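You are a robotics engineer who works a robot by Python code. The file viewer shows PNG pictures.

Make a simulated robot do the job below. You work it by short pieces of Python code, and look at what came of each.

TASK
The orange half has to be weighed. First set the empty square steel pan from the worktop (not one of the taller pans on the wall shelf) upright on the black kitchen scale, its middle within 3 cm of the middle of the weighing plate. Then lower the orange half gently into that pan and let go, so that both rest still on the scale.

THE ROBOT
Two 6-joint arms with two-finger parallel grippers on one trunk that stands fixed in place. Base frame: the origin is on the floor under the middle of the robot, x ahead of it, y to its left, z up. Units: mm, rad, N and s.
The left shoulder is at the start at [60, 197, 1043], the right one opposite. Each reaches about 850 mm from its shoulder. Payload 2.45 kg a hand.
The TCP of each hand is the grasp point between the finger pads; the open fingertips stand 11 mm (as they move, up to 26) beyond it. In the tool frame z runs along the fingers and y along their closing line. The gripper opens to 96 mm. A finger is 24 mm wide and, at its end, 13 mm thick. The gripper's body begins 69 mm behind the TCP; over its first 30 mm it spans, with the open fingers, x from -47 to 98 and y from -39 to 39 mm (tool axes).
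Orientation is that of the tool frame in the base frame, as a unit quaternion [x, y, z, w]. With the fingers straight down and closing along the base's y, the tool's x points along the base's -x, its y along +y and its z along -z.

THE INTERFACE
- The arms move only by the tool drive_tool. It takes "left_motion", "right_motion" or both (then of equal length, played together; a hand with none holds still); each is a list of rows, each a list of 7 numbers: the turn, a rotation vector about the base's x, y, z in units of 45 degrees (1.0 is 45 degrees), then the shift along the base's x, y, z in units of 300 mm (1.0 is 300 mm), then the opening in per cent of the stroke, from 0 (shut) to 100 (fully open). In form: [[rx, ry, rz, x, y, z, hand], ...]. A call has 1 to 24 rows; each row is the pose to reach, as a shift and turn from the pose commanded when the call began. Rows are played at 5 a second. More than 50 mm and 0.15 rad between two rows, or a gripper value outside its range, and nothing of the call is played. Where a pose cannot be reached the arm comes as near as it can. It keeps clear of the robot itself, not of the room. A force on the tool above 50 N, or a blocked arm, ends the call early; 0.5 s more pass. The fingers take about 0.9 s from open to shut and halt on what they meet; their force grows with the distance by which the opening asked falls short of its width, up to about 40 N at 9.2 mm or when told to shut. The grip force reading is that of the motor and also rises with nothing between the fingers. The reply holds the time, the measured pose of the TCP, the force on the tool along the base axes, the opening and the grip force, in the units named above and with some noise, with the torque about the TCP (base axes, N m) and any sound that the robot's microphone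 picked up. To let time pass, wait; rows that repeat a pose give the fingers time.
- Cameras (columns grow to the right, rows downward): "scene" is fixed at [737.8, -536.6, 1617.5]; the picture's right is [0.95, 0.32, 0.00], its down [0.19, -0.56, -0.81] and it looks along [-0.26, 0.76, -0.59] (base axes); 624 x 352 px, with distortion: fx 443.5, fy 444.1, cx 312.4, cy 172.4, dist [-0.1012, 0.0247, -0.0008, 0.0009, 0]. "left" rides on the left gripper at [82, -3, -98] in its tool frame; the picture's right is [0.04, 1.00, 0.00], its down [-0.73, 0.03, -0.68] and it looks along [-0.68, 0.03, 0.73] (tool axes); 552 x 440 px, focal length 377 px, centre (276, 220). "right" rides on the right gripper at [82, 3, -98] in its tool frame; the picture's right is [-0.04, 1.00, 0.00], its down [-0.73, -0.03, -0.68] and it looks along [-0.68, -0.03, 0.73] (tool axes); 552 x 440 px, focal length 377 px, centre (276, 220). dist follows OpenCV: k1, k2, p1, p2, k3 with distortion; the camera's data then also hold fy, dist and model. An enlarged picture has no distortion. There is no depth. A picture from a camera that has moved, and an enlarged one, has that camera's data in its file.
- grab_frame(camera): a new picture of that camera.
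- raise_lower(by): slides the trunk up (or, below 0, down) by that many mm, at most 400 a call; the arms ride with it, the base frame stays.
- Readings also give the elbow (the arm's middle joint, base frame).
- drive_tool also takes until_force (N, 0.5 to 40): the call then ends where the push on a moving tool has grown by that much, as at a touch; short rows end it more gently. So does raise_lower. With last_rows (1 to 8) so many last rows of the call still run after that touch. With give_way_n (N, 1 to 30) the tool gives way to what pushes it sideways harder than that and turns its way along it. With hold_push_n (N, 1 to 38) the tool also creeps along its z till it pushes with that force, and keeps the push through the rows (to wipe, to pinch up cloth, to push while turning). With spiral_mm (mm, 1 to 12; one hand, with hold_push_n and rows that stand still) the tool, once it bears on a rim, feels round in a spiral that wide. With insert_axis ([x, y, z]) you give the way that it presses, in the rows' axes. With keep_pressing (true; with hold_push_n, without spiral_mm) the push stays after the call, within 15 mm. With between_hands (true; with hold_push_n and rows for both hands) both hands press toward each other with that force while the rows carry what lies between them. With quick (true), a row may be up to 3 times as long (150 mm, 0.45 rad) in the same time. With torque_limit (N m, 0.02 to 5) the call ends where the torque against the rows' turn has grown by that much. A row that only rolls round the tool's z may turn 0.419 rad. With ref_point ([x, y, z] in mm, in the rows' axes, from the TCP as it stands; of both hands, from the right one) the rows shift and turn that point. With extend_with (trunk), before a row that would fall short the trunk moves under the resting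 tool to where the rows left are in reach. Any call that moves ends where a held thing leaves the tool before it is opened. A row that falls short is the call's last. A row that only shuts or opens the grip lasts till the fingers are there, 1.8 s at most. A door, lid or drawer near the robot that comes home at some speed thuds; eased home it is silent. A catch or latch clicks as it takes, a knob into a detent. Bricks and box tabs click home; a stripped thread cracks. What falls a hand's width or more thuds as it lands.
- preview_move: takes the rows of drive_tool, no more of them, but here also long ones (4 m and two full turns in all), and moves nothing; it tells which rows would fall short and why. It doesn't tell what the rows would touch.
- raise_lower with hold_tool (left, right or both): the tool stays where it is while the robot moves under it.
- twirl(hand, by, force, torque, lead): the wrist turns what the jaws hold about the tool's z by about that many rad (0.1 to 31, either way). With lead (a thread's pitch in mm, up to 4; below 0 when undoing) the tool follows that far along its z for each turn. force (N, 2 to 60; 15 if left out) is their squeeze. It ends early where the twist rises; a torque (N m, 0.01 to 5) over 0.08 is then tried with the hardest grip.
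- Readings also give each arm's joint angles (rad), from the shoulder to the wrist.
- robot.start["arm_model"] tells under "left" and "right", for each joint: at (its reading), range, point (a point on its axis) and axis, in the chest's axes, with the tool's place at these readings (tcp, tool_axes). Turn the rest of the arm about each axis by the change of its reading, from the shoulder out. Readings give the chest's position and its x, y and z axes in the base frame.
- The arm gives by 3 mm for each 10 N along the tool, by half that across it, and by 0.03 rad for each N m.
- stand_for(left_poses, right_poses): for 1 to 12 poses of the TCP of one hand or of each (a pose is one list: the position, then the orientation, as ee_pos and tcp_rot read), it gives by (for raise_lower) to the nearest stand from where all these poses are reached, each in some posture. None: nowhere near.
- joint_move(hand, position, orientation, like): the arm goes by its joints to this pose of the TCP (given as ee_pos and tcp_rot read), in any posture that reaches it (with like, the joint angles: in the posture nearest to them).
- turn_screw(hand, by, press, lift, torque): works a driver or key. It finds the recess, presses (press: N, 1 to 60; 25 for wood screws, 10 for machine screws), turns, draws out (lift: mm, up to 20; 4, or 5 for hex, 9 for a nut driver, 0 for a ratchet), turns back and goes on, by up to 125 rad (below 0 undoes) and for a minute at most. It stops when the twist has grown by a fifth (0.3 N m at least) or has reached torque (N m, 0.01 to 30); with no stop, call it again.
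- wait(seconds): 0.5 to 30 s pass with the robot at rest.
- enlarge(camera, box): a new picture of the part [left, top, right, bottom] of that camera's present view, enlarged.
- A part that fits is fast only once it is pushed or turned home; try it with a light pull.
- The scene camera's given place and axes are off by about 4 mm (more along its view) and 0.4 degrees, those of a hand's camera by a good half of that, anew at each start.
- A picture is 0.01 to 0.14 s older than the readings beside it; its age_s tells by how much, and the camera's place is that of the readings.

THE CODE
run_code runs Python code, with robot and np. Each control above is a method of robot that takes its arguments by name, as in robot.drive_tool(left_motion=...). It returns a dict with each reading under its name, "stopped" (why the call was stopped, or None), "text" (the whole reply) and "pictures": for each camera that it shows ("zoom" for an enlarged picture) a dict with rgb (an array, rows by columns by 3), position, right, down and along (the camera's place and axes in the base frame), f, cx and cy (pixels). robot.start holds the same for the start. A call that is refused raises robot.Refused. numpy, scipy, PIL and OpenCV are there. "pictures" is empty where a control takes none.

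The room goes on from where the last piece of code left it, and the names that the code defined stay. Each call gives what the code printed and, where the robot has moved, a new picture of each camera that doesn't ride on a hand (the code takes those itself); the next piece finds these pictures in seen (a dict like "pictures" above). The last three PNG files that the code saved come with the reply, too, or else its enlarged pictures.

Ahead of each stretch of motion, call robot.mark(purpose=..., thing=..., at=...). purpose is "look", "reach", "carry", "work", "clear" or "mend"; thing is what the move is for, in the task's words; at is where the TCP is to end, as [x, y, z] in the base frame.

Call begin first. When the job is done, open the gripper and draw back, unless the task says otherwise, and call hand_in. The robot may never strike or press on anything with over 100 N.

Request:
begin()

```text
The code runs in /workdir/runs/start0.
t: 0.0
left_ee_pos: [310.0, 310.6, 1230.0]
left_tcp_rot: [0.0, 1.0, 0.0, 0.0]
left_force: [-0.6, -0.5, 0.0]
left_moment: [0.01, 0.02, 0.04]
left_opening: 96.1
left_grasp_force: 0.1
left_joint angles: [-0.136, -0.171, 0.0, 1.553, -0.356, 1.792, 0.063]
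left_elbow: [35.5, 315.9, 1359.5]
right_ee_pos: [421.9, -311.7, 1211.6]
right_tcp_rot: [0.0, 1.0, 0.0, 0.0]
right_force: [-0.3, -0.5, 0.1]
right_moment: [0.0, 0.04, 0.03]
right_opening: 96.0
right_grasp_force: 0.1
right_joint angles: [-0.075, 0.157, 0.0, 1.246, -0.354, 1.754, 0.012]
right_elbow: [147.6, -301.5, 1350.8]
trunk travel left (down, up): [-518.0, 72.0]
chest position: [-0.9, 0.6, 1041.1]
chest axes: [[1.0, 0.0004, -0.0004], [-0.0004, 1.0, 0.0], [0.0004, 0.0, 1.0]]
at 0 s; pictures: scene
```

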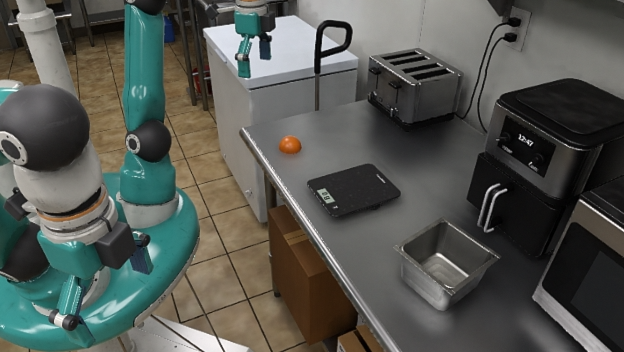

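```python
from PIL import Image
import cv2
print(robot.start.keys())
print(robot.start['arm_model'])
def save(p,name,scale=1):
    im=Image.fromarray(np.asarray(p['rgb']).astype(np.uint8))
    if scale!=1: im=im.resize((int(im.width*scale),int(im.height*scale)),Image.LANCZOS)
    im.save(name)
def meta(p): return {k:(np.round(v,4).tolist() if isinstance(v,(np.ndarray,list,tuple,float)) else v) for k,v in p.items() if k!='rgb'}
S0=robot.start['pictures']['scene']; print(meta(S0))
save(S0,'s0.png',2)
L0=robot.grab_frame(camera='left')['pictures']['left']; R0=robot.grab_frame(camera='right')['pictures']['right']
save(L0,'l0.png',2); save(R0,'r0.png',2); print(meta(L0)); print(meta(R0))
```

```text
dict_keys(['stopped', 'text', 't', 'left_ee_pos', 'left_tcp_rot', 'left_force', 'left_moment', 'left_opening', 'left_grasp_force', 'left_joint angles', 'left_elbow', 'right_ee_pos', 'right_tcp_rot', 'right_force', 'right_moment', 'right_opening', 'right_grasp_force', 'right_joint angles', 'right_elbow', 'trunk travel left (down, up)', 'chest position', 'chest axes', 'pictures', 'arm_model'])
{'left': {'at': [-0.13596, -0.17052, 0.0, 1.55369, -0.35552, 1.79315, 0.06318], 'range': [[-2.25147, 2.25147], [-1.46608, 2.05949], [0.0, 0.0], [0.03491, 2.56563], [-2.86234, 2.86234], [-2.00713, 2.00713], [-3.00197, 3.00197]], 'point': [[59.7, 143.0, -147.0], [59.6, 197.2, 1.5], [42.7, 233.3, 93.7], [37.9, 315.2, 316.1], [120.1, 322.4, 368.7], [308.9, 310.5, 411.6], [309.0, 310.5, 341.6]], 'axis': [[-0.0003, 0.3429, 0.9394], [0.1357, 0.9307, -0.3397], [0.0, 0.0, 0.0], [0.1357, 0.9307, -0.3397], [-0.9733, 0.0612, -0.2212], [0.0628, 0.998, -0.0002], [-0.0007, 0.0003, 1.0]], 'slides': [False, False, False, False, False, False, False], 'tcp': [309.1, 310.5, 190.0], 'tool_axes': [[-1.0, -0.0004,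 -0.0007], [-0.0004, 1.0, -0.0003], [0.0007, -0.0003, -1.0]]}, 'right': {'at': [-0.07435, 0.15691, 0.0, 1.24634, -0.35517, 1.75371, 0.01187], 'range': [[-2.25147, 2.25147], [-1.46608, 2.05949], [0.0, 0.0], [0.03491, 2.56563], [-2.86234, 2.86234], [-2.00713, 2.00713], [-3.00197, 3.00197]], 'point': [[59.7, -143.0, -147.0], [59.6, -197.2, 1.5], [75.2, -230.1, 95.1], [146.6, -302.6, 309.2], [230.4, -313.9, 358.5], [421.1, -311.7, 393.9], [421.1, -311.7, 323.9]], 'axis': [[0.0003, 0.3429, -0.9394], [-0.0745, 0.9368, 0.3419], [0.0, 0.0, 0.0], [-0.0745, 0.9368, 0.3419], [0.9832, 0.0117, 0.1822], [-0.0119, 0.9999, 0.0], [0.0004, 0.0001, -1.0]], 'slides': [False, False, False, False, False, False, False], 'tcp': [421.2, -311.7, 172.3], 'tool_axes': [[-1.0, 0.0, -0.0004], [0.0, 1.0, 0.0], [0.0004, 0.0001, -1.0]]}}
{'position': [737.8, -536.6, 1617.5], 'right': [0.9468, 0.3217, 0.0], 'down': [0.1904, -0.5603, -0.8061], 'along': [-0.2593, 0.7633, -0.5917], 'f': 443.5, 'cx': 312.4, 'cy': 172.4, 'fy': 444.1, 'dist': [-0.1012, 0.0247, -0.0008, 0.0009, 0.0], 'model': 'radial', 'age_s': 0.106}
{'position': [228.2, 307.9, 1327.8], 'right': [-0.0416, 0.9992, -0.0006], 'down': [0.7337, 0.031, 0.6788], 'along': [0.6783, 0.0278, -0.7343], 'f': 376.6, 'cx': 276.0, 'cy': 220.0, 'age_s': 0.05}
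{'position': [339.6, -306.6, 1310.8], 'right': [0.0406, 0.9992, 0.0014], 'down': [0.7324, -0.0307, 0.6802], 'along': [0.6797, -0.0266, -0.733], 'f': 376.6, 'cx': 276.0, 'cy': 220.0, 'age_s': 0.044}
at 0 s; pictures: s0.png, l0.png, r0.png
```

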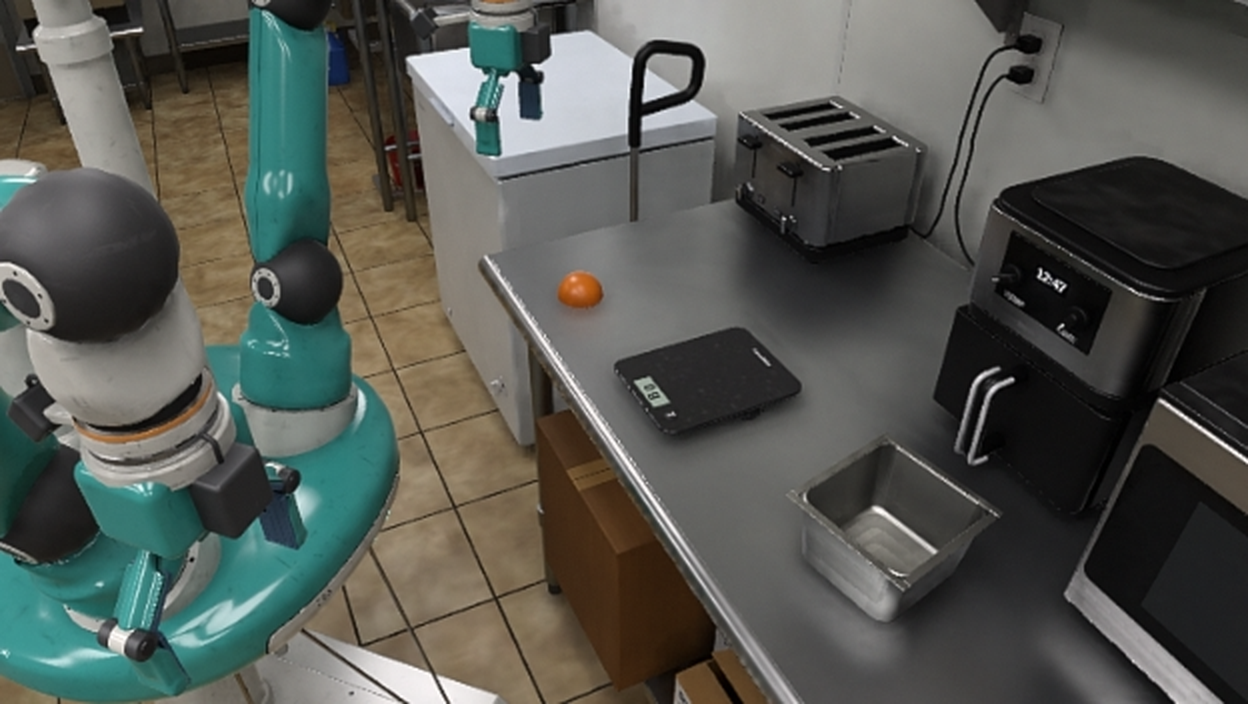

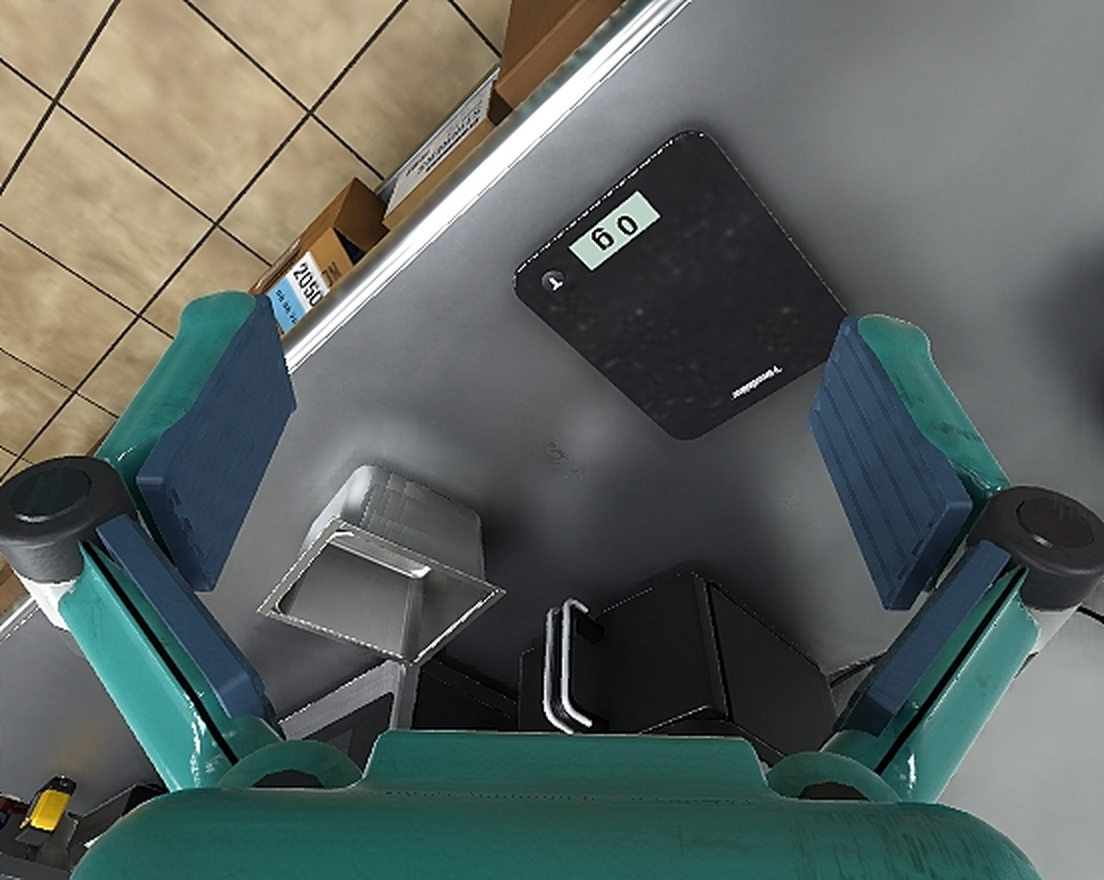

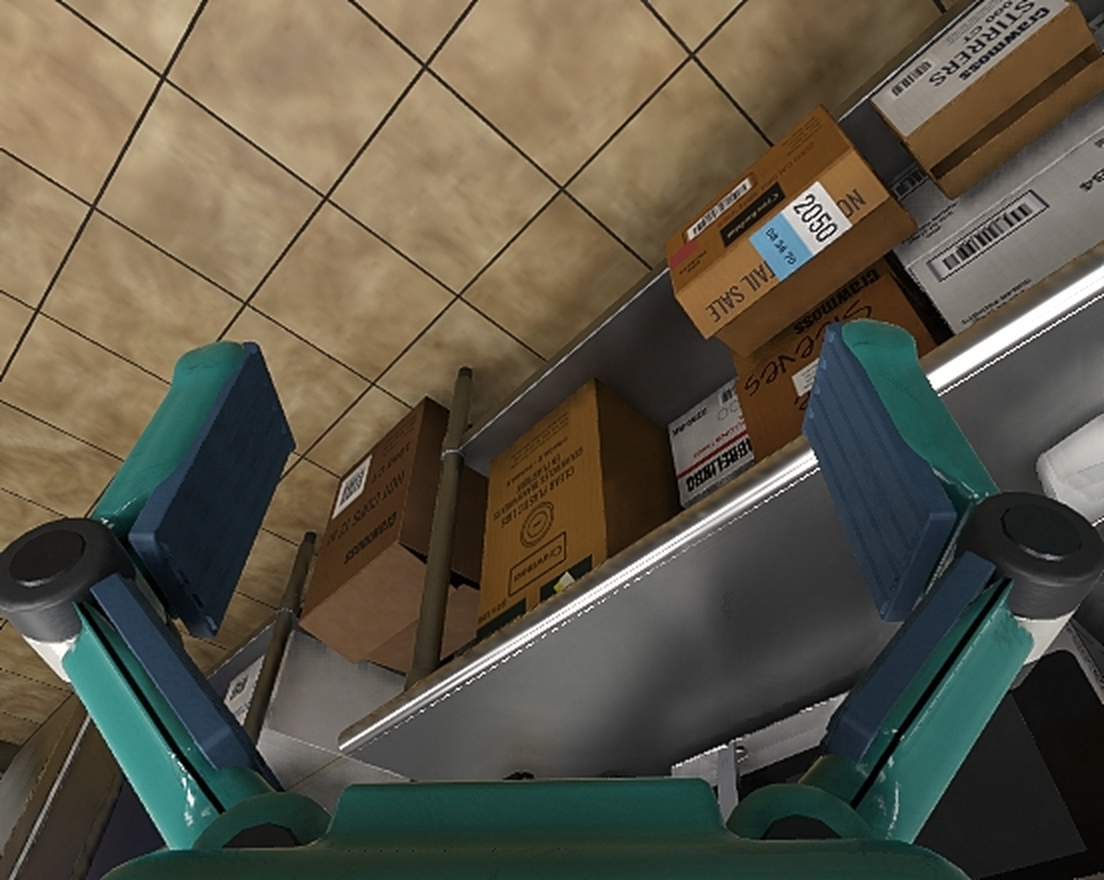

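```python
def zoom(cam,box,name):
    p=robot.enlarge(camera=cam,box=box)['pictures']['zoom']; save(p,name); print(name,p['rgb'].shape,meta(p)); return p
Zp=zoom('scene',[380,205,520,325],'zp.png')
Zs=zoom('scene',[295,150,415,230],'zs.png')
Zo=zoom('scene',[255,120,325,170],'zo.png')
```

```text
zp.png (350, 624, 3) {'position': [737.8, -536.6, 1617.5], 'right': [0.9468, 0.3217, 0.0], 'down': [0.1904, -0.5603, -0.8061], 'along': [-0.2593, 0.7633, -0.5917], 'f': 1242.3, 'cx': -83.4, 'cy': -91.6, 'age_s': 0.106}
zs.png (350, 624, 3) {'position': [737.8, -536.6, 1617.5], 'right': [0.9468, 0.3217, 0.0], 'down': [0.1904, -0.5603, -0.8061], 'along': [-0.2593, 0.7633, -0.5917], 'f': 1932.1, 'cx': 124.9, 'cy': 97.7, 'age_s': 0.106}
zo.png (350, 624, 3) {'position': [737.8, -536.6, 1617.5], 'right': [0.9468, 0.3217, 0.0], 'down': [0.1904, -0.5603, -0.8061], 'along': [-0.2593, 0.7633, -0.5917], 'f': 3100.2, 'cx': 469.2, 'cy': 366.7, 'age_s': 0.106}
at 0 s; pictures: zp.png, zs.png, zo.png
```

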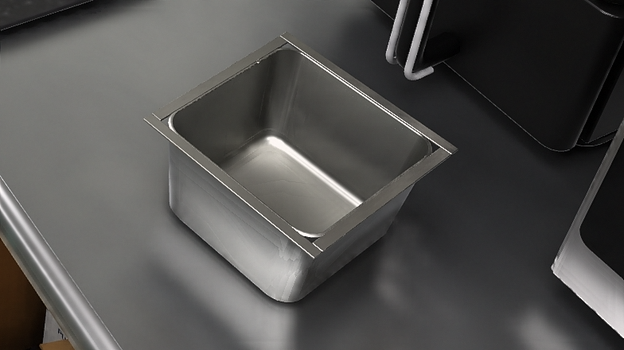

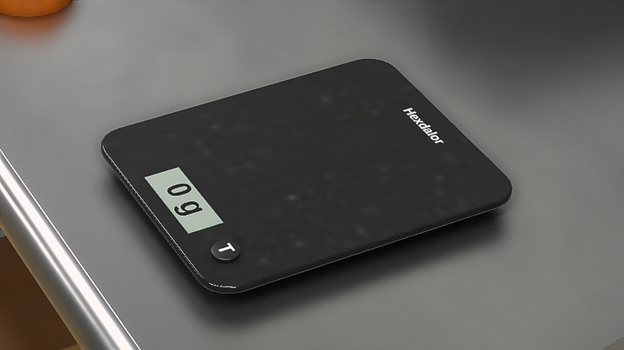

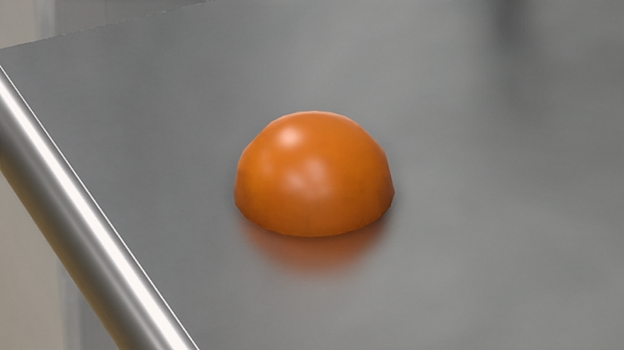

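```python
ZLp=zoom('left',[115,220,275,348],'zlp.png')
ZLs=zoom('left',[245,55,445,230],'zls.png')
```

```text
zlp.png (440, 552, 3) {'position': [228.2, 307.9, 1327.8], 'right': [-0.0416, 0.9992, -0.0006], 'down': [0.7337, 0.031, 0.6788], 'along': [0.6783, 0.0278, -0.7343], 'f': 1294.7, 'cx': 554.4, 'cy': 0.0, 'age_s': 0.05}
zls.png (440, 552, 3) {'position': [228.2, 307.9, 1327.8], 'right': [-0.0416, 0.9992, -0.0006], 'down': [0.7337, 0.031, 0.6788], 'along': [0.6783, 0.0278, -0.7343], 'f': 947.0, 'cx': 102.5, 'cy': 414.9, 'age_s': 0.05}
at 0 s; pictures: zlp.png, zls.png
```

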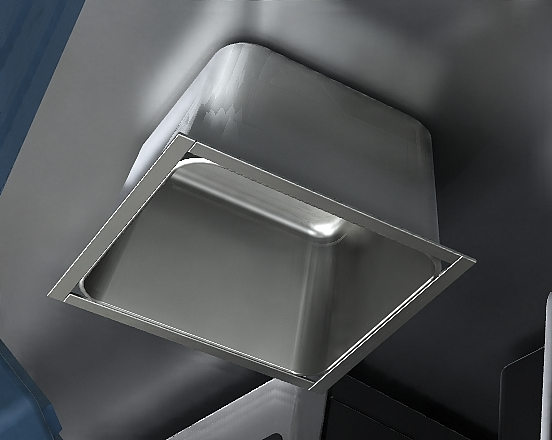

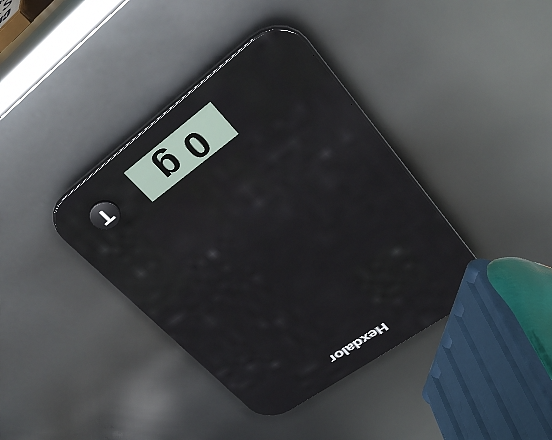

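```python
def ray(p,u,v):
    f=p['f']; fy=p.get('fy',f)
    if p.get('dist') is not None:
        K=np.array([[f,0,p['cx']],[0,fy,p['cy']],[0,0,1.]])
        x,y=cv2.undistortPoints(np.array([[[u,v]]],float),K,np.array(p['dist'],float))[0,0]
    else: x,y=(u-p['cx'])/f,(v-p['cy'])/fy
    d=np.array(p['right'])*x+np.array(p['down'])*y+np.array(p['along'])
    return np.array(p['position'],float),d/np.linalg.norm(d)
def tri(*obs):
    A=np.zeros((3,3));b=np.zeros(3);rs=[ray(*o) for o in obs]
    for o,d in rs:
        M=np.eye(3)-np.outer(d,d);A+=M;b+=M@o
    X=np.linalg.solve(A,b)
    return X,[round(float(np.linalg.norm(np.cross(X-o,d))),1) for o,d in rs]
def onz(p,u,v,z):
    o,d=ray(p,u,v);return o+d*(z-o[2])/d[2]
def proj(p,X):
    r=np.array(X,float)-np.array(p['position']);x=r@np.array(p['right']);y=r@np.array(p['down']);z=r@np.array(p['along'])
    x/=z;y/=z
    if p.get('dist') is not None:
        k1,k2,p1,p2,k3=p['dist'];r2=x*x+y*y;k=1+k1*r2+k2*r2*r2+k3*r2**3
        x,y=x*k+2*p1*x*y+p2*(r2+2*x*x),y*k+p1*(r2+2*y*y)+2*p2*x*y
    return np.array([p['cx']+p['f']*x,p['cy']+p.get('fy',p['f'])*y])
np.set_printoptions(precision=1,suppress=True)
C=[]
for a,b in [((144,119),(180,132)),((285,33),(476,261)),((458,150),(322,394)),((315,258),(47,295))]:
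    X,e=tri((Zp,*a),(ZLp,*b));C.append(X);print(X,e)
C=np.array(C);print(C.mean(0),[np.linalg.norm(C[i]-C[(i+1)%4]) for i in range(4)],[np.degrees(np.arctan2(*(C[(i+1)%4]-C[i])[[1,0]])) for i in range(4)])
print('scale')
for a,b in [((145,177),(211,102)),((179,167),(239,134)),((223,222),(152,202)),((189,233),(124,172)),((226,249),(105,216)),((423,126),(359,343))]:
    print(*tri((Zs,*a),(ZLs,*b)))
```

```text
[687.4 152.5 928. ] [0.7, 0.7]
[780.5 289.2 927.6] [2.0, 2.0]
[914.9 199.2 927.1] [2.2, 2.2]
[821.   61.6 928.1] [1.1, 1.1]
[800.9 175.6 927.7] [np.float64(165.35049033175625), np.float64(161.75463128895186), np.float64(166.55903420019183), np.float64(161.6920762134391)] [np.float64(55.731814734248175), np.float64(-33.81140441827358), np.float64(-124.28759677762487), np.float64(145.7615052850915)]
scale
[442.  373.4 852.8] [0.2, 0.2]
[459.2 390.6 852.5] [0.1, 0.1]
[501.6 346.9 853.1] [0.2, 0.2]
[484.4 330.3 852.5] [0.3, 0.3]
[510.9 320.8 854.9] [0.0, 0.0]
[598.  486.7 851.1] [1.0, 1.0]
at 0 s; pictures: none, as the robot has not moved
```

```python
def warp(p,z,x0,x1,y0,y1,s=2):
    xs=np.arange(x0,x1,1/s);ys=np.arange(y1,y0,-1/s)
    X,Y=np.meshgrid(xs,ys);P=np.stack([X,Y,np.full_like(X,z)],-1)-np.array(p['position'])
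    zc=P@np.array(p['along']);x=P@np.array(p['right'])/zc;y=P@np.array(p['down'])/zc
    if p.get('dist') is not None:
        k1,k2,p1,p2,k3=p['dist'];r2=x*x+y*y;k=1+k1*r2+k2*r2*r2+k3*r2**3
        x,y=x*k+2*p1*x*y+p2*(r2+2*x*x),y*k+p1*(r2+2*y*y)+2*p2*x*y
    u=p['cx']+p['f']*x;v=p['cy']+p.get('fy',p['f'])*y
    return cv2.remap(np.asarray(p['rgb']).astype(np.uint8),u.astype(np.float32),v.astype(np.float32),cv2.INTER_LINEAR)
a=warp(Zs,852.5,380,700,250,570);b=warp(ZLs,852.5,380,700,250,570)
Image.fromarray(np.hstack([a,b])).save('w.png')
Image.fromarray(warp(S0,830,150,1100,-150,900,1)).save('w2.png')
```

```text
at 0 s; pictures: w.png, w2.png
```

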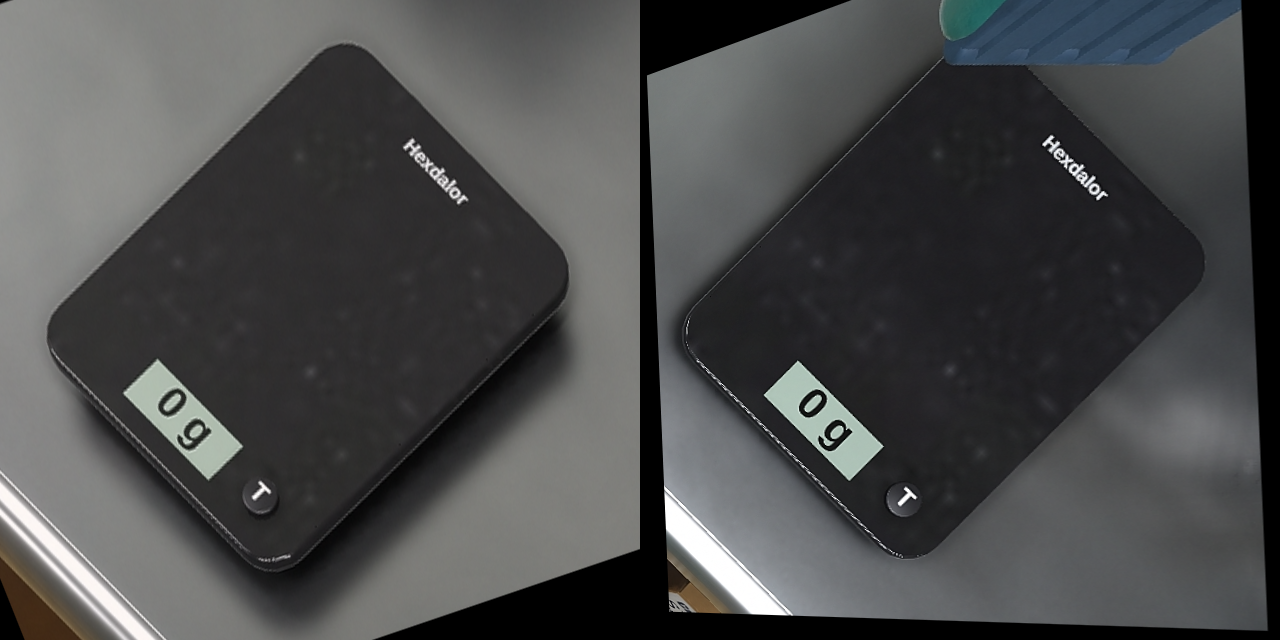

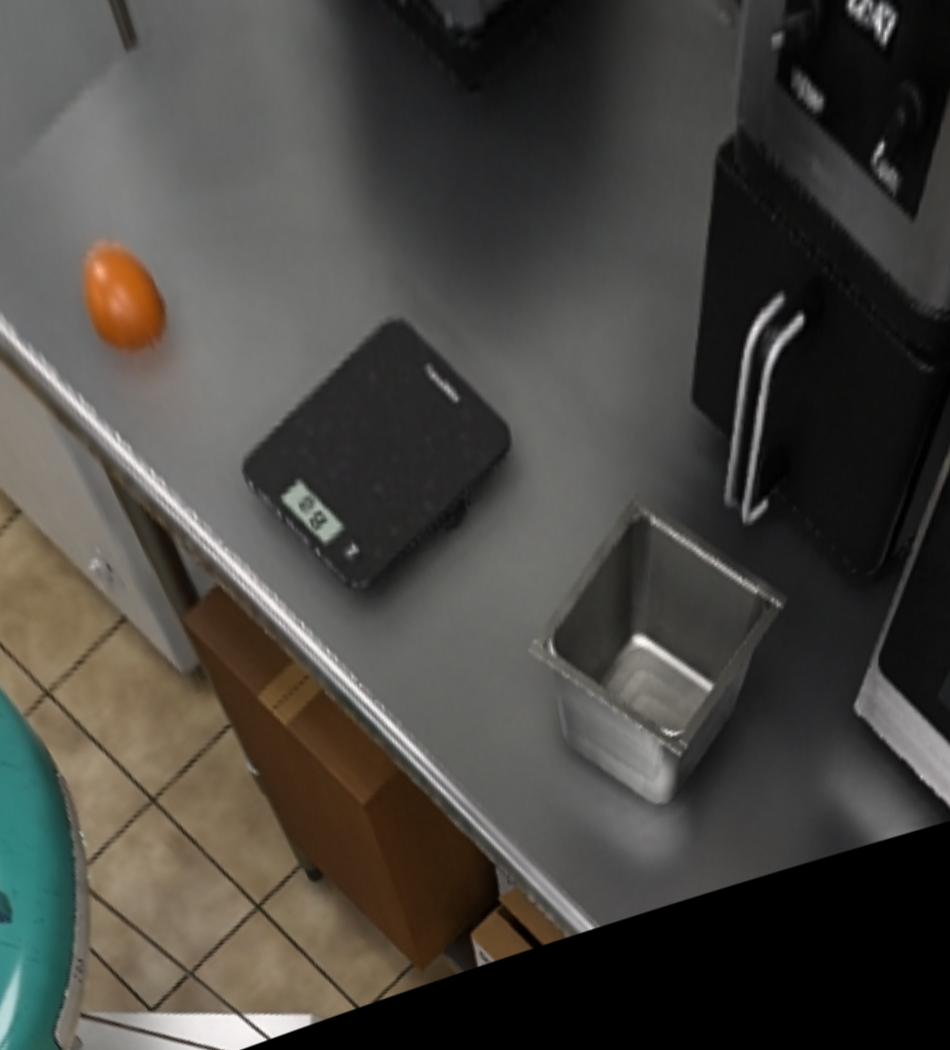

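```python
Zg=zoom('scene',[190,0,300,90],'zg.png'); save(Zg,'zg.png',2)
Zr=zoom('scene',[0,180,180,352],'zr.png'); save(Zr,'zr.png',2)
from scipy.spatial.transform import Rotation as Rot
st=robot.start
def totool(X,pos,q): return Rot.from_quat(q).inv().apply(np.array(X)-np.array(pos))
def onplane(p,u,v,n,c):
    o,d=ray(p,u,v);n=np.array(n,float);return o+d*((c-o@n)/(d@n))
lp,lq=st['left_ee_pos'],st['left_tcp_rot']
for uv in [(268,296),(297,405),(165,475),(213,588)]:
    print('padL',totool(onplane(L0,uv[0]/2,uv[1]/2,[0,1,0],lp[1]-48),lp,lq))
for uv in [(843,320),(808,425),(947,503),(888,607)]:
    print('padR',totool(onplane(L0,uv[0]/2,uv[1]/2,[0,1,0],lp[1]+48),lp,lq))
for uv in [(100,527),(128,517),(252,680),(228,715),(983,541),(1008,555),(862,700),(882,738)]:
    print('prox',totool(onplane(L0,uv[0]/2,uv[1]/2,[1,0,0],lp[0]-10),lp,lq))
for uv in [(52,495),(1057,522),(1000,510),(118,495)]:
    print('knuckle',totool(onplane(L0,uv[0]/2,uv[1]/2,[1,0,0],lp[0]-16),lp,lq))
```

```text
zg.png (350, 624, 3) {'position': [737.8, -536.6, 1617.5], 'right': [0.9468, 0.3217, 0.0], 'down': [0.1904, -0.5603, -0.8061], 'along': [-0.2593, 0.7633, -0.5917], 'f': 1662.6, 'cx': 570.0, 'cy': 659.7, 'age_s': 0.106}
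zr.png (350, 624, 3) {'position': [737.8, -536.6, 1617.5], 'right': [0.9468, 0.3217, 0.0], 'down': [0.1904, -0.5603, -0.8061], 'along': [-0.2593, 0.7633, -0.5917], 'f': 842.8, 'cx': 655.8, 'cy': -14.7, 'age_s': 0.106}
padL [ 11.1 -48.   12.5]
padL [-13.8 -48.   13.4]
padL [ 13.1 -48.  -32.1]
padL [ -9.8 -48.  -32.4]
padR [14.2 48.   6.7]
padR [-8.  48.   5.6]
padR [ 16.2  48.  -35.8]
padR [ -5.   48.  -36.2]
prox [ 10.  -54.5 -38.1]
prox [ 10.  -51.8 -36.4]
prox [ 10.  -30.6 -57.8]
prox [ 10.  -31.8 -61.6]
prox [ 10.   54.9 -36.4]
prox [ 10.   57.1 -38.6]
prox [ 10.   32.6 -58.5]
prox [ 10.   33.4 -62.6]
knuckle [ 16.  -57.6 -38.5]
knuckle [ 16.   60.5 -38.3]
knuckle [ 16.   54.3 -36.6]
knuckle [ 16.  -50.2 -38.2]
at 0 s; pictures: zg.png, zr.png
```

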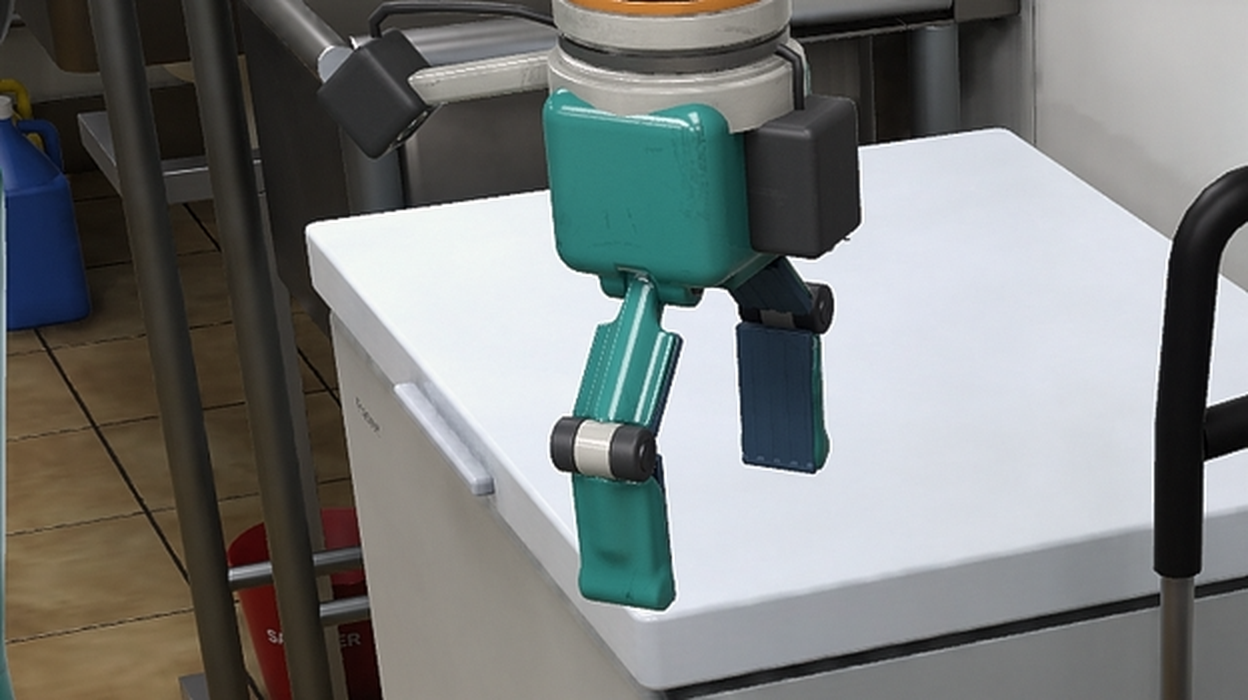

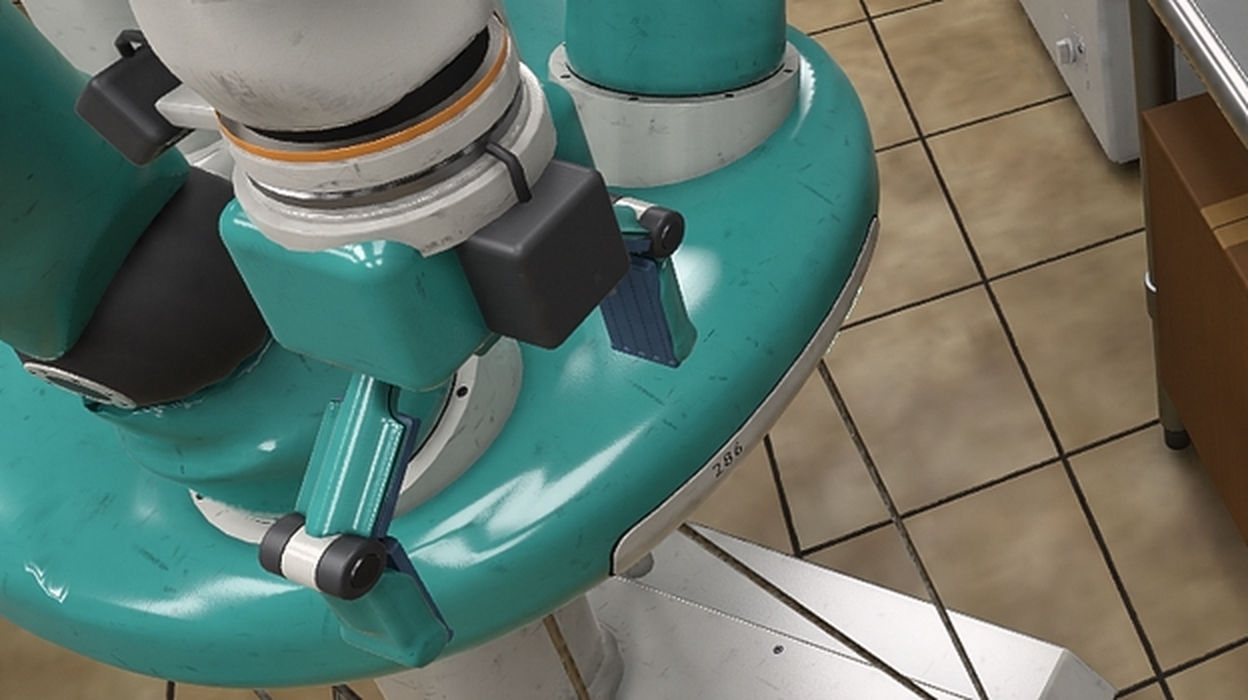

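```python
Zp2=zoom('scene',[388,212,506,316],'zp2.png')
pc=C.mean(0); ang=np.radians(55.9); e1=np.array([np.cos(ang),np.sin(ang),0]); e2=np.array([np.sin(ang),-np.cos(ang),0])
def warpf(p,o,ex,ey,h=100,s=3):
    xs=np.arange(-h,h,1/s);X,Y=np.meshgrid(xs,-xs);P=o+X[...,None]*ex+Y[...,None]*ey-np.array(p['position'])
    zc=P@np.array(p['along']);u=p['cx']+p['f']*(P@np.array(p['right']))/zc;v=p['cy']+p['f']*(P@np.array(p['down']))/zc
    return cv2.remap(np.asarray(p['rgb']).astype(np.uint8),u.astype(np.float32),v.astype(np.float32),cv2.INTER_CUBIC)
Image.fromarray(np.hstack([warpf(Zp2,pc,e2,e1),warpf(ZLp,pc,e2,e1)])).save('w.png')
def rrect(c,ex,ey,a,b,r,z):
    pts=[]
    for k,(sx,sy) in enumerate([(1,1),(-1,1),(-1,-1),(1,-1)]):
        for t in np.linspace(0,np.pi/2,8)+k*np.pi/2:
            P=c+ex*(sx*(a-r)+r*np.cos(t))+ey*(sy*(b-r)+r*np.sin(t));pts.append([P[0],P[1],z])
    return np.array(pts)
def overlay(p,curves,name,s=2,closed=True):
    im=cv2.resize(np.asarray(p['rgb']).astype(np.uint8),None,fx=s,fy=s,interpolation=cv2.INTER_CUBIC)
    cols=[(255,0,0),(0,255,0),(0,200,255),(255,255,0),(255,0,255)]
    for i,c in enumerate(curves):
        uv=np.array([proj(p,X) for X in c])*s
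        cv2.polylines(im,[np.round(uv*8).astype(np.int32)],closed,cols[i%5],1,cv2.LINE_AA,3)
    Image.fromarray(im).save(name)
cv=[rrect(pc,e1,e2,83,81,0.1,927.7),rrect(pc,e1,e2,73,71,18,927.7),rrect(pc,e1,e2,66,64,18,832)]
overlay(Zp2,cv,'o1.png');overlay(ZLp,cv,'o2.png')
```

```text
zp2.png (350, 624, 3) {'position': [737.8, -536.6, 1617.5], 'right': [0.9468, 0.3217, 0.0], 'down': [0.1904, -0.5603, -0.8061], 'along': [-0.2593, 0.7633, -0.5917], 'f': 1436.5, 'cx': -133.7, 'cy': -128.7, 'age_s': 0.106}
at 0 s; pictures: w.png, o1.png, o2.png
```

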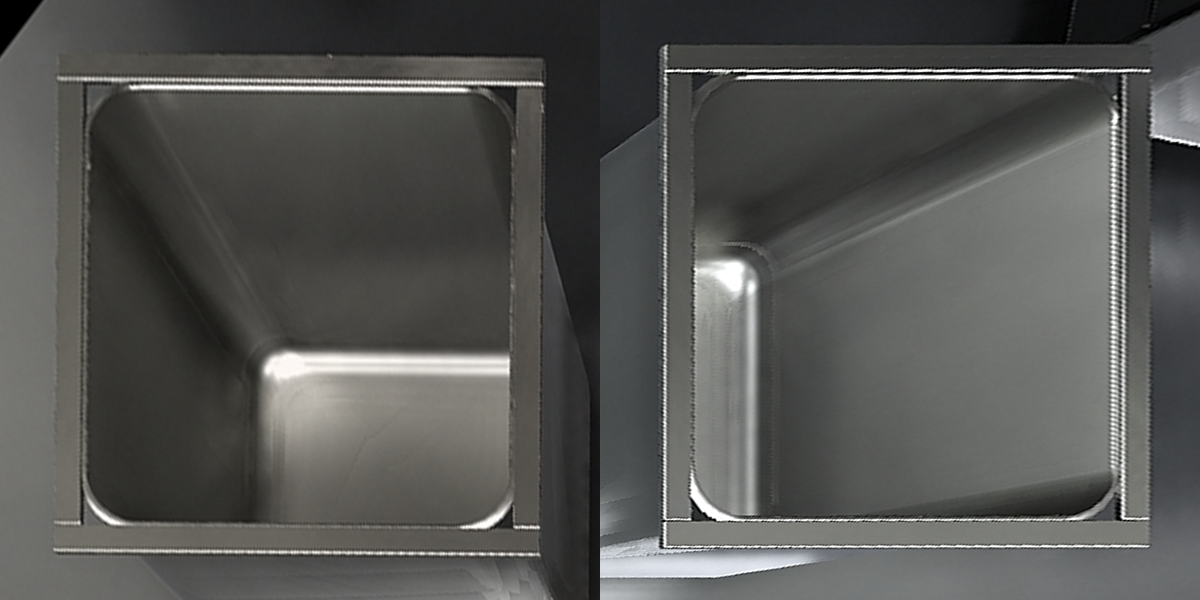

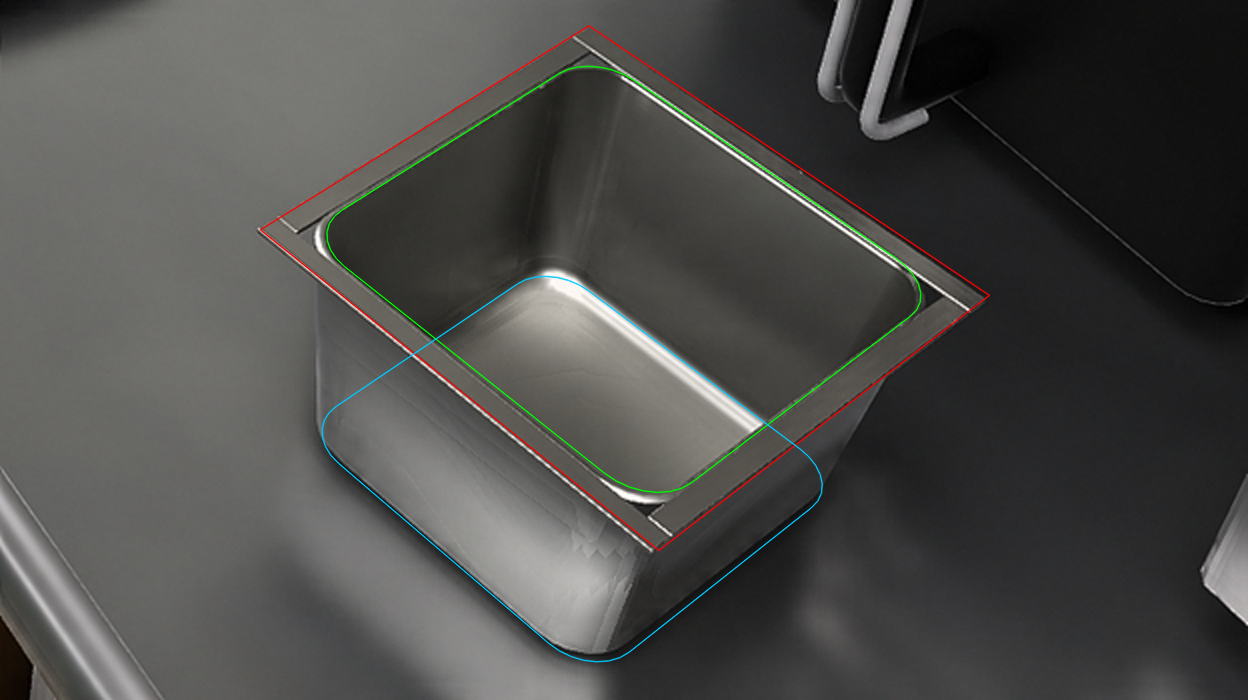

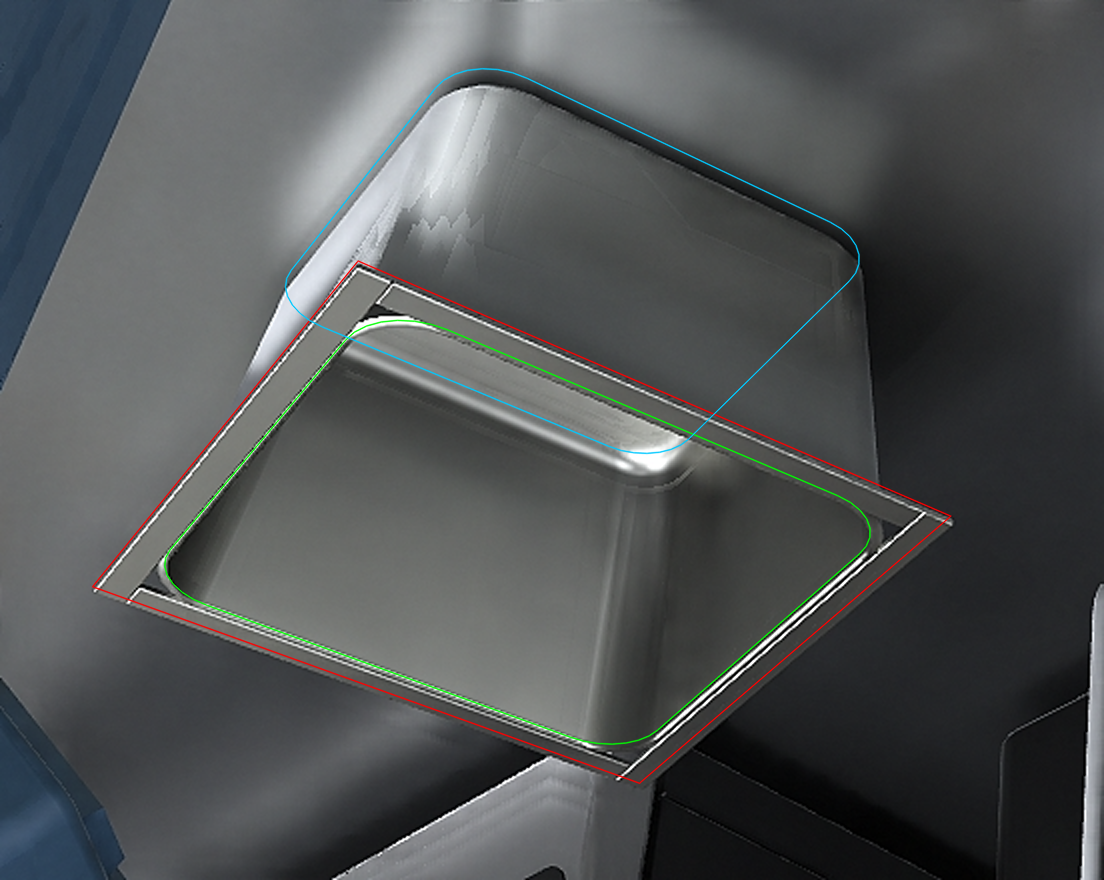

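```python
from scipy.spatial.transform import Slerp
Z=np.array([0,0,1.])
def graspR(n,t,al,be):
    al,be=np.radians([al,be]);f=n*np.sin(al)-Z*np.cos(al);z=f*np.cos(be)+t*np.sin(be);y=-(n*np.cos(al)+Z*np.sin(al))
    return Rot.from_matrix(np.stack([np.cross(y,z),y,z],1))
cmd={'p':np.array(st['left_ee_pos'],float),'R':Rot.from_quat(st['left_tcp_rot']),'g':100.}
def rows_of(poses):
    return [[*((R*cmd['R'].inv()).as_rotvec()/(np.pi/4)),*((p-cmd['p'])/300),float(g)] for p,R,g in poses]
def bez(P,s):
    P=[np.array(x,float) for x in P]
    while len(P)>1: P=[a*(1-s)+b*s for a,b in zip(P[:-1],P[1:])]
    return P[0]
def path(ctrl,R1,g1,n,rot=(0,1),gr=(0,1)):
    P=[cmd['p']]+list(ctrl);ss=np.linspace(0,1,400);pts=np.array([bez(P,s) for s in ss])
    L=np.r_[0,np.cumsum(np.linalg.norm(np.diff(pts,axis=0),axis=1))];sl=Slerp([0,1],Rot.concatenate([cmd['R'],R1]));out=[]
    for i in range(1,n+1):
        u=i/n;e=u*u*(3-2*u);s=np.interp(e*L[-1],L,ss) if L[-1]>1e-6 else e
        r=np.clip((u-rot[0])/(rot[1]-rot[0]),0,1);r=r*r*(3-2*r);q=np.clip((u-gr[0])/(gr[1]-gr[0]),0,1)
        out.append((bez(P,s),sl(r),cmd['g']+(g1-cmd['g'])*q))
    return out
def steps(poses):
    pp=[(cmd['p'],cmd['R'],0)]+poses
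    return max(np.linalg.norm(a[0]-b[0]) for a,b in zip(pp,pp[1:])),max((a[1]*b[1].inv()).magnitude() for a,b in zip(pp,pp[1:]))
def show(r): print({k:v for k,v in r.items() if k.startswith('left') or k in('stopped','t','chest position')}); print([l for l in r['text'].split('\n') if not l.startswith(('left','right','chest','trunk','t:'))])
def go(poses,**kw):
    global last
    r=robot.drive_tool(left_motion=[[float(x) for x in row] for row in rows_of(poses)],**kw);last=r
    if r['stopped']: cmd.update(p=np.array(r['left_ee_pos'],float),R=Rot.from_quat(r['left_tcp_rot']),g=poses[-1][2])
    else: cmd.update(p=poses[-1][0],R=poses[-1][1],g=poses[-1][2])
    show(r);return r
def prev(poses): print(robot.preview_move(left_motion=[[float(x) for x in row] for row in rows_of(poses)])['text'])
Rg=graspR(e2,e1,18,16);tz=Rg.apply([0,0,1])
Pg=pc-e2*75.7-Z*0.7+10*tz; Ppre=Pg-75*tz
print(Pg,Ppre,tz)
Ry=Rot.from_euler('z',-11.4,degrees=True);sc=np.array([533.5,419.5,852.5]);sa=np.array([np.cos(np.radians(44.5)),np.sin(np.radians(44.5)),0])
Pp=sc+sa*7+Z*97+Ry.apply(Pg-pc)
prev([(Ppre,Rg,45),(Pg,Rg,45),(Pg+Z*60,Rg,0),(Pp+Z*40,Ry*Rg,0),(Pp,Ry*Rg,0)])
P1=path([Ppre-130*tz,Ppre],Rg,45,17,rot=(0,.9),gr=(.3,.8));print(steps(P1));prev(P1)
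```

```text
[742.3 218.7 917.9] [712.2 214.  986.4] [ 0.4  0.1 -0.9]
every row is in reach
(np.float64(43.24993929429197), 0.10717476232868206)
every row is in reach
at 0 s; pictures: scene
```

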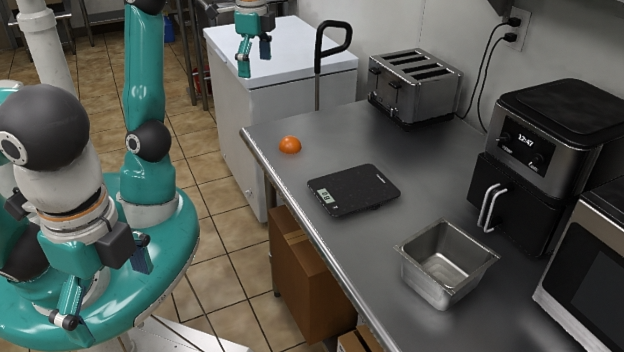

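```python
robot.mark(purpose='reach',thing='square steel pan',at=[float(x) for x in Pg])
go(P1)
L1=robot.grab_frame(camera='left')['pictures']['left'];print(meta(L1))
overlay(L1,cv[:2],'o1.png')
```

```text
{'stopped': None, 't': 4.6, 'left_ee_pos': [712.6, 213.7, 987.6], 'left_tcp_rot': [-0.477, 0.854, -0.07, 0.195], 'left_force': [0.5, -0.5, -0.6], 'left_moment': [0.0, 0.01, -0.05], 'left_opening': 43.2, 'left_grasp_force': 0.0, 'left_joint angles': [-0.087, 0.881, 0.0, 0.969, -0.525, 0.948, 1.267], 'left_elbow': [340.7, 237.8, 1227.3], "left joints allow a turn about the tool's z of": [4.189, -1.745], 'chest position': [-0.6, 0.6, 1041.1]}
[]
{'position': [637.1, 137.0, 1055.7], 'right': [-0.8051, 0.5021, -0.3157], 'down': [0.051, 0.5889, 0.8066], 'along': [0.5909, 0.6333, -0.4997], 'f': 376.6, 'cx': 276.0, 'cy': 220.0, 'age_s': 0.029}
at 5 s; pictures: scene, o1.png
```

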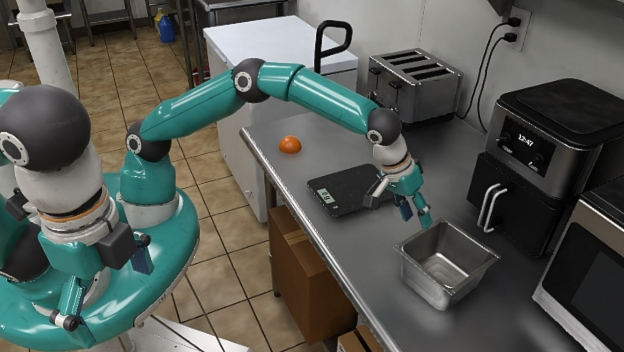

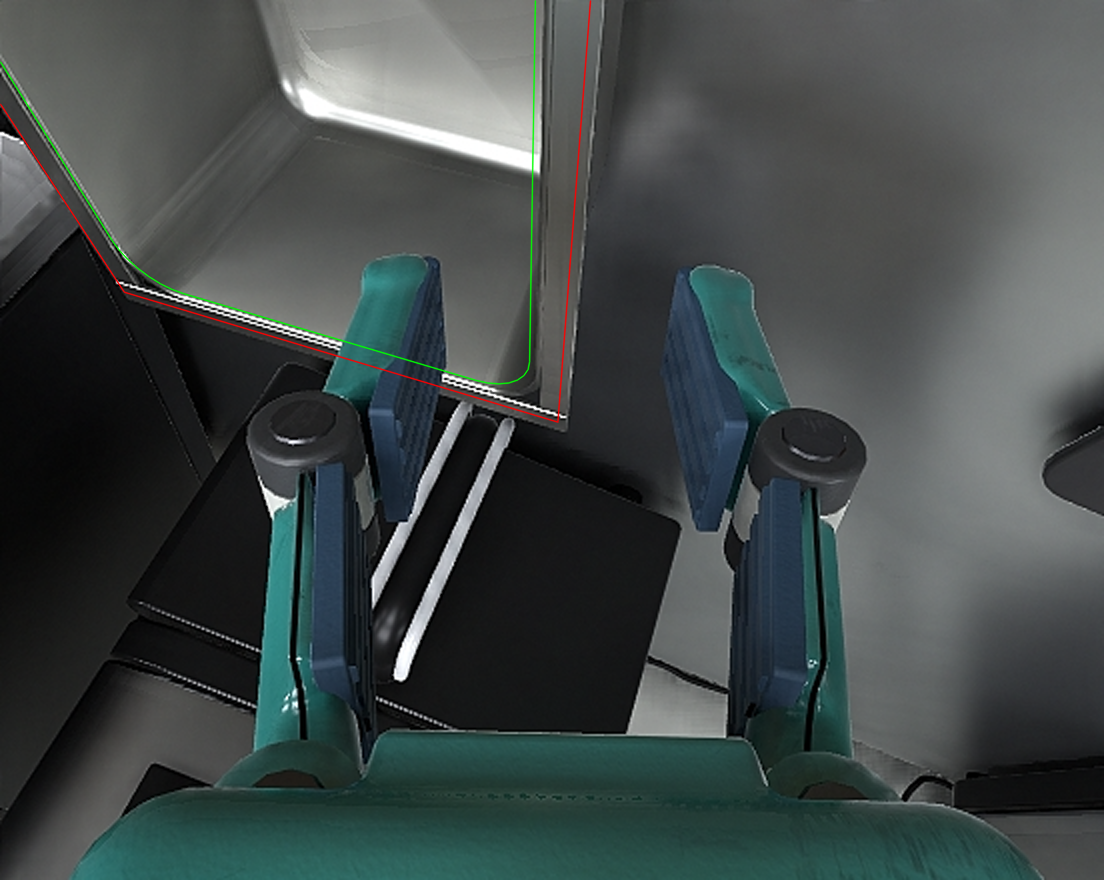

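```python
lp,lq=last['left_ee_pos'],last['left_tcp_rot'];Rm=Rot.from_quat(lq)
for X in [(12,-21.6,25),(12,21.6,25),(12,-21.6,-19),(12,21.6,-19),(-12,-21.6,-19),(-12,21.6,-19)]:
    print(X,proj(L1,lp+Rm.apply(X))*2)
for obs in [[(Zp,285,33),(ZLp,476,261),(L1,566/2,431/2)],[(Zp,458,150),(ZLp,322,394),(L1,127/2,298/2)]]:
    print(tri(*obs),tri(obs[0],obs[2]),tri(obs[1],obs[2]))
Z1=zoom('left',[160,100,400,290],'z1.png');save(Z1,'z1.png',2)
Z2=zoom('scene',[370,180,490,260],'z2.png')
pads=[np.array([lp+Rm.apply(X) for X in [(12,s,25),(-12,s,25),(-12,s,-19),(12,s,-19)]]) for s in(-21.6,21.6)]
overlay(Z2,cv[:1]+pads,'z2.png');overlay(Z1,cv[:1]+pads,'z1.png')
```

```text
(12, -21.6, 25) [431.5 262.4]
(12, 21.6, 25) [668.1 270.5]
(12, -21.6, -19) [394.3 422.3]
(12, 21.6, -19) [703.6 431.2]
(-12, -21.6, -19) [409.7 534.6]
(-12, 21.6, -19) [677.7 541.3]
(array([779.1, 290.3, 928.6]), [3.2, 1.6, 2.7]) (array([779.6, 292.6, 926.1]), [2.7, 2.7]) (array([776.2, 290.3, 932. ]), [0.6, 0.6])
(array([914.7, 199.9, 927.7]), [3.0, 1.6, 1.6]) (array([914.2, 199.6, 927.1]), [2.3, 2.3]) (array([913.9, 200.8, 929.4]), [0.3, 0.3])
z1.png (440, 552, 3) {'position': [637.1, 137.0, 1055.7], 'right': [-0.8051, 0.5021, -0.3157], 'down': [0.051, 0.5889, 0.8066], 'along': [0.5909, 0.6333, -0.4997], 'f': 866.3, 'cx': 266.8, 'cy': 277.5, 'age_s': 0.029}
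z2.png (350, 624, 3) {'position': [737.8, -536.6, 1617.5], 'right': [0.9468, 0.3217, 0.0], 'down': [0.1904, -0.5603, -0.8061], 'along': [-0.2593, 0.7633, -0.5917], 'f': 1900.9, 'cx': -199.6, 'cy': -32.6, 'age_s': 0.052}
at 5 s; pictures: z2.png, z1.png
```

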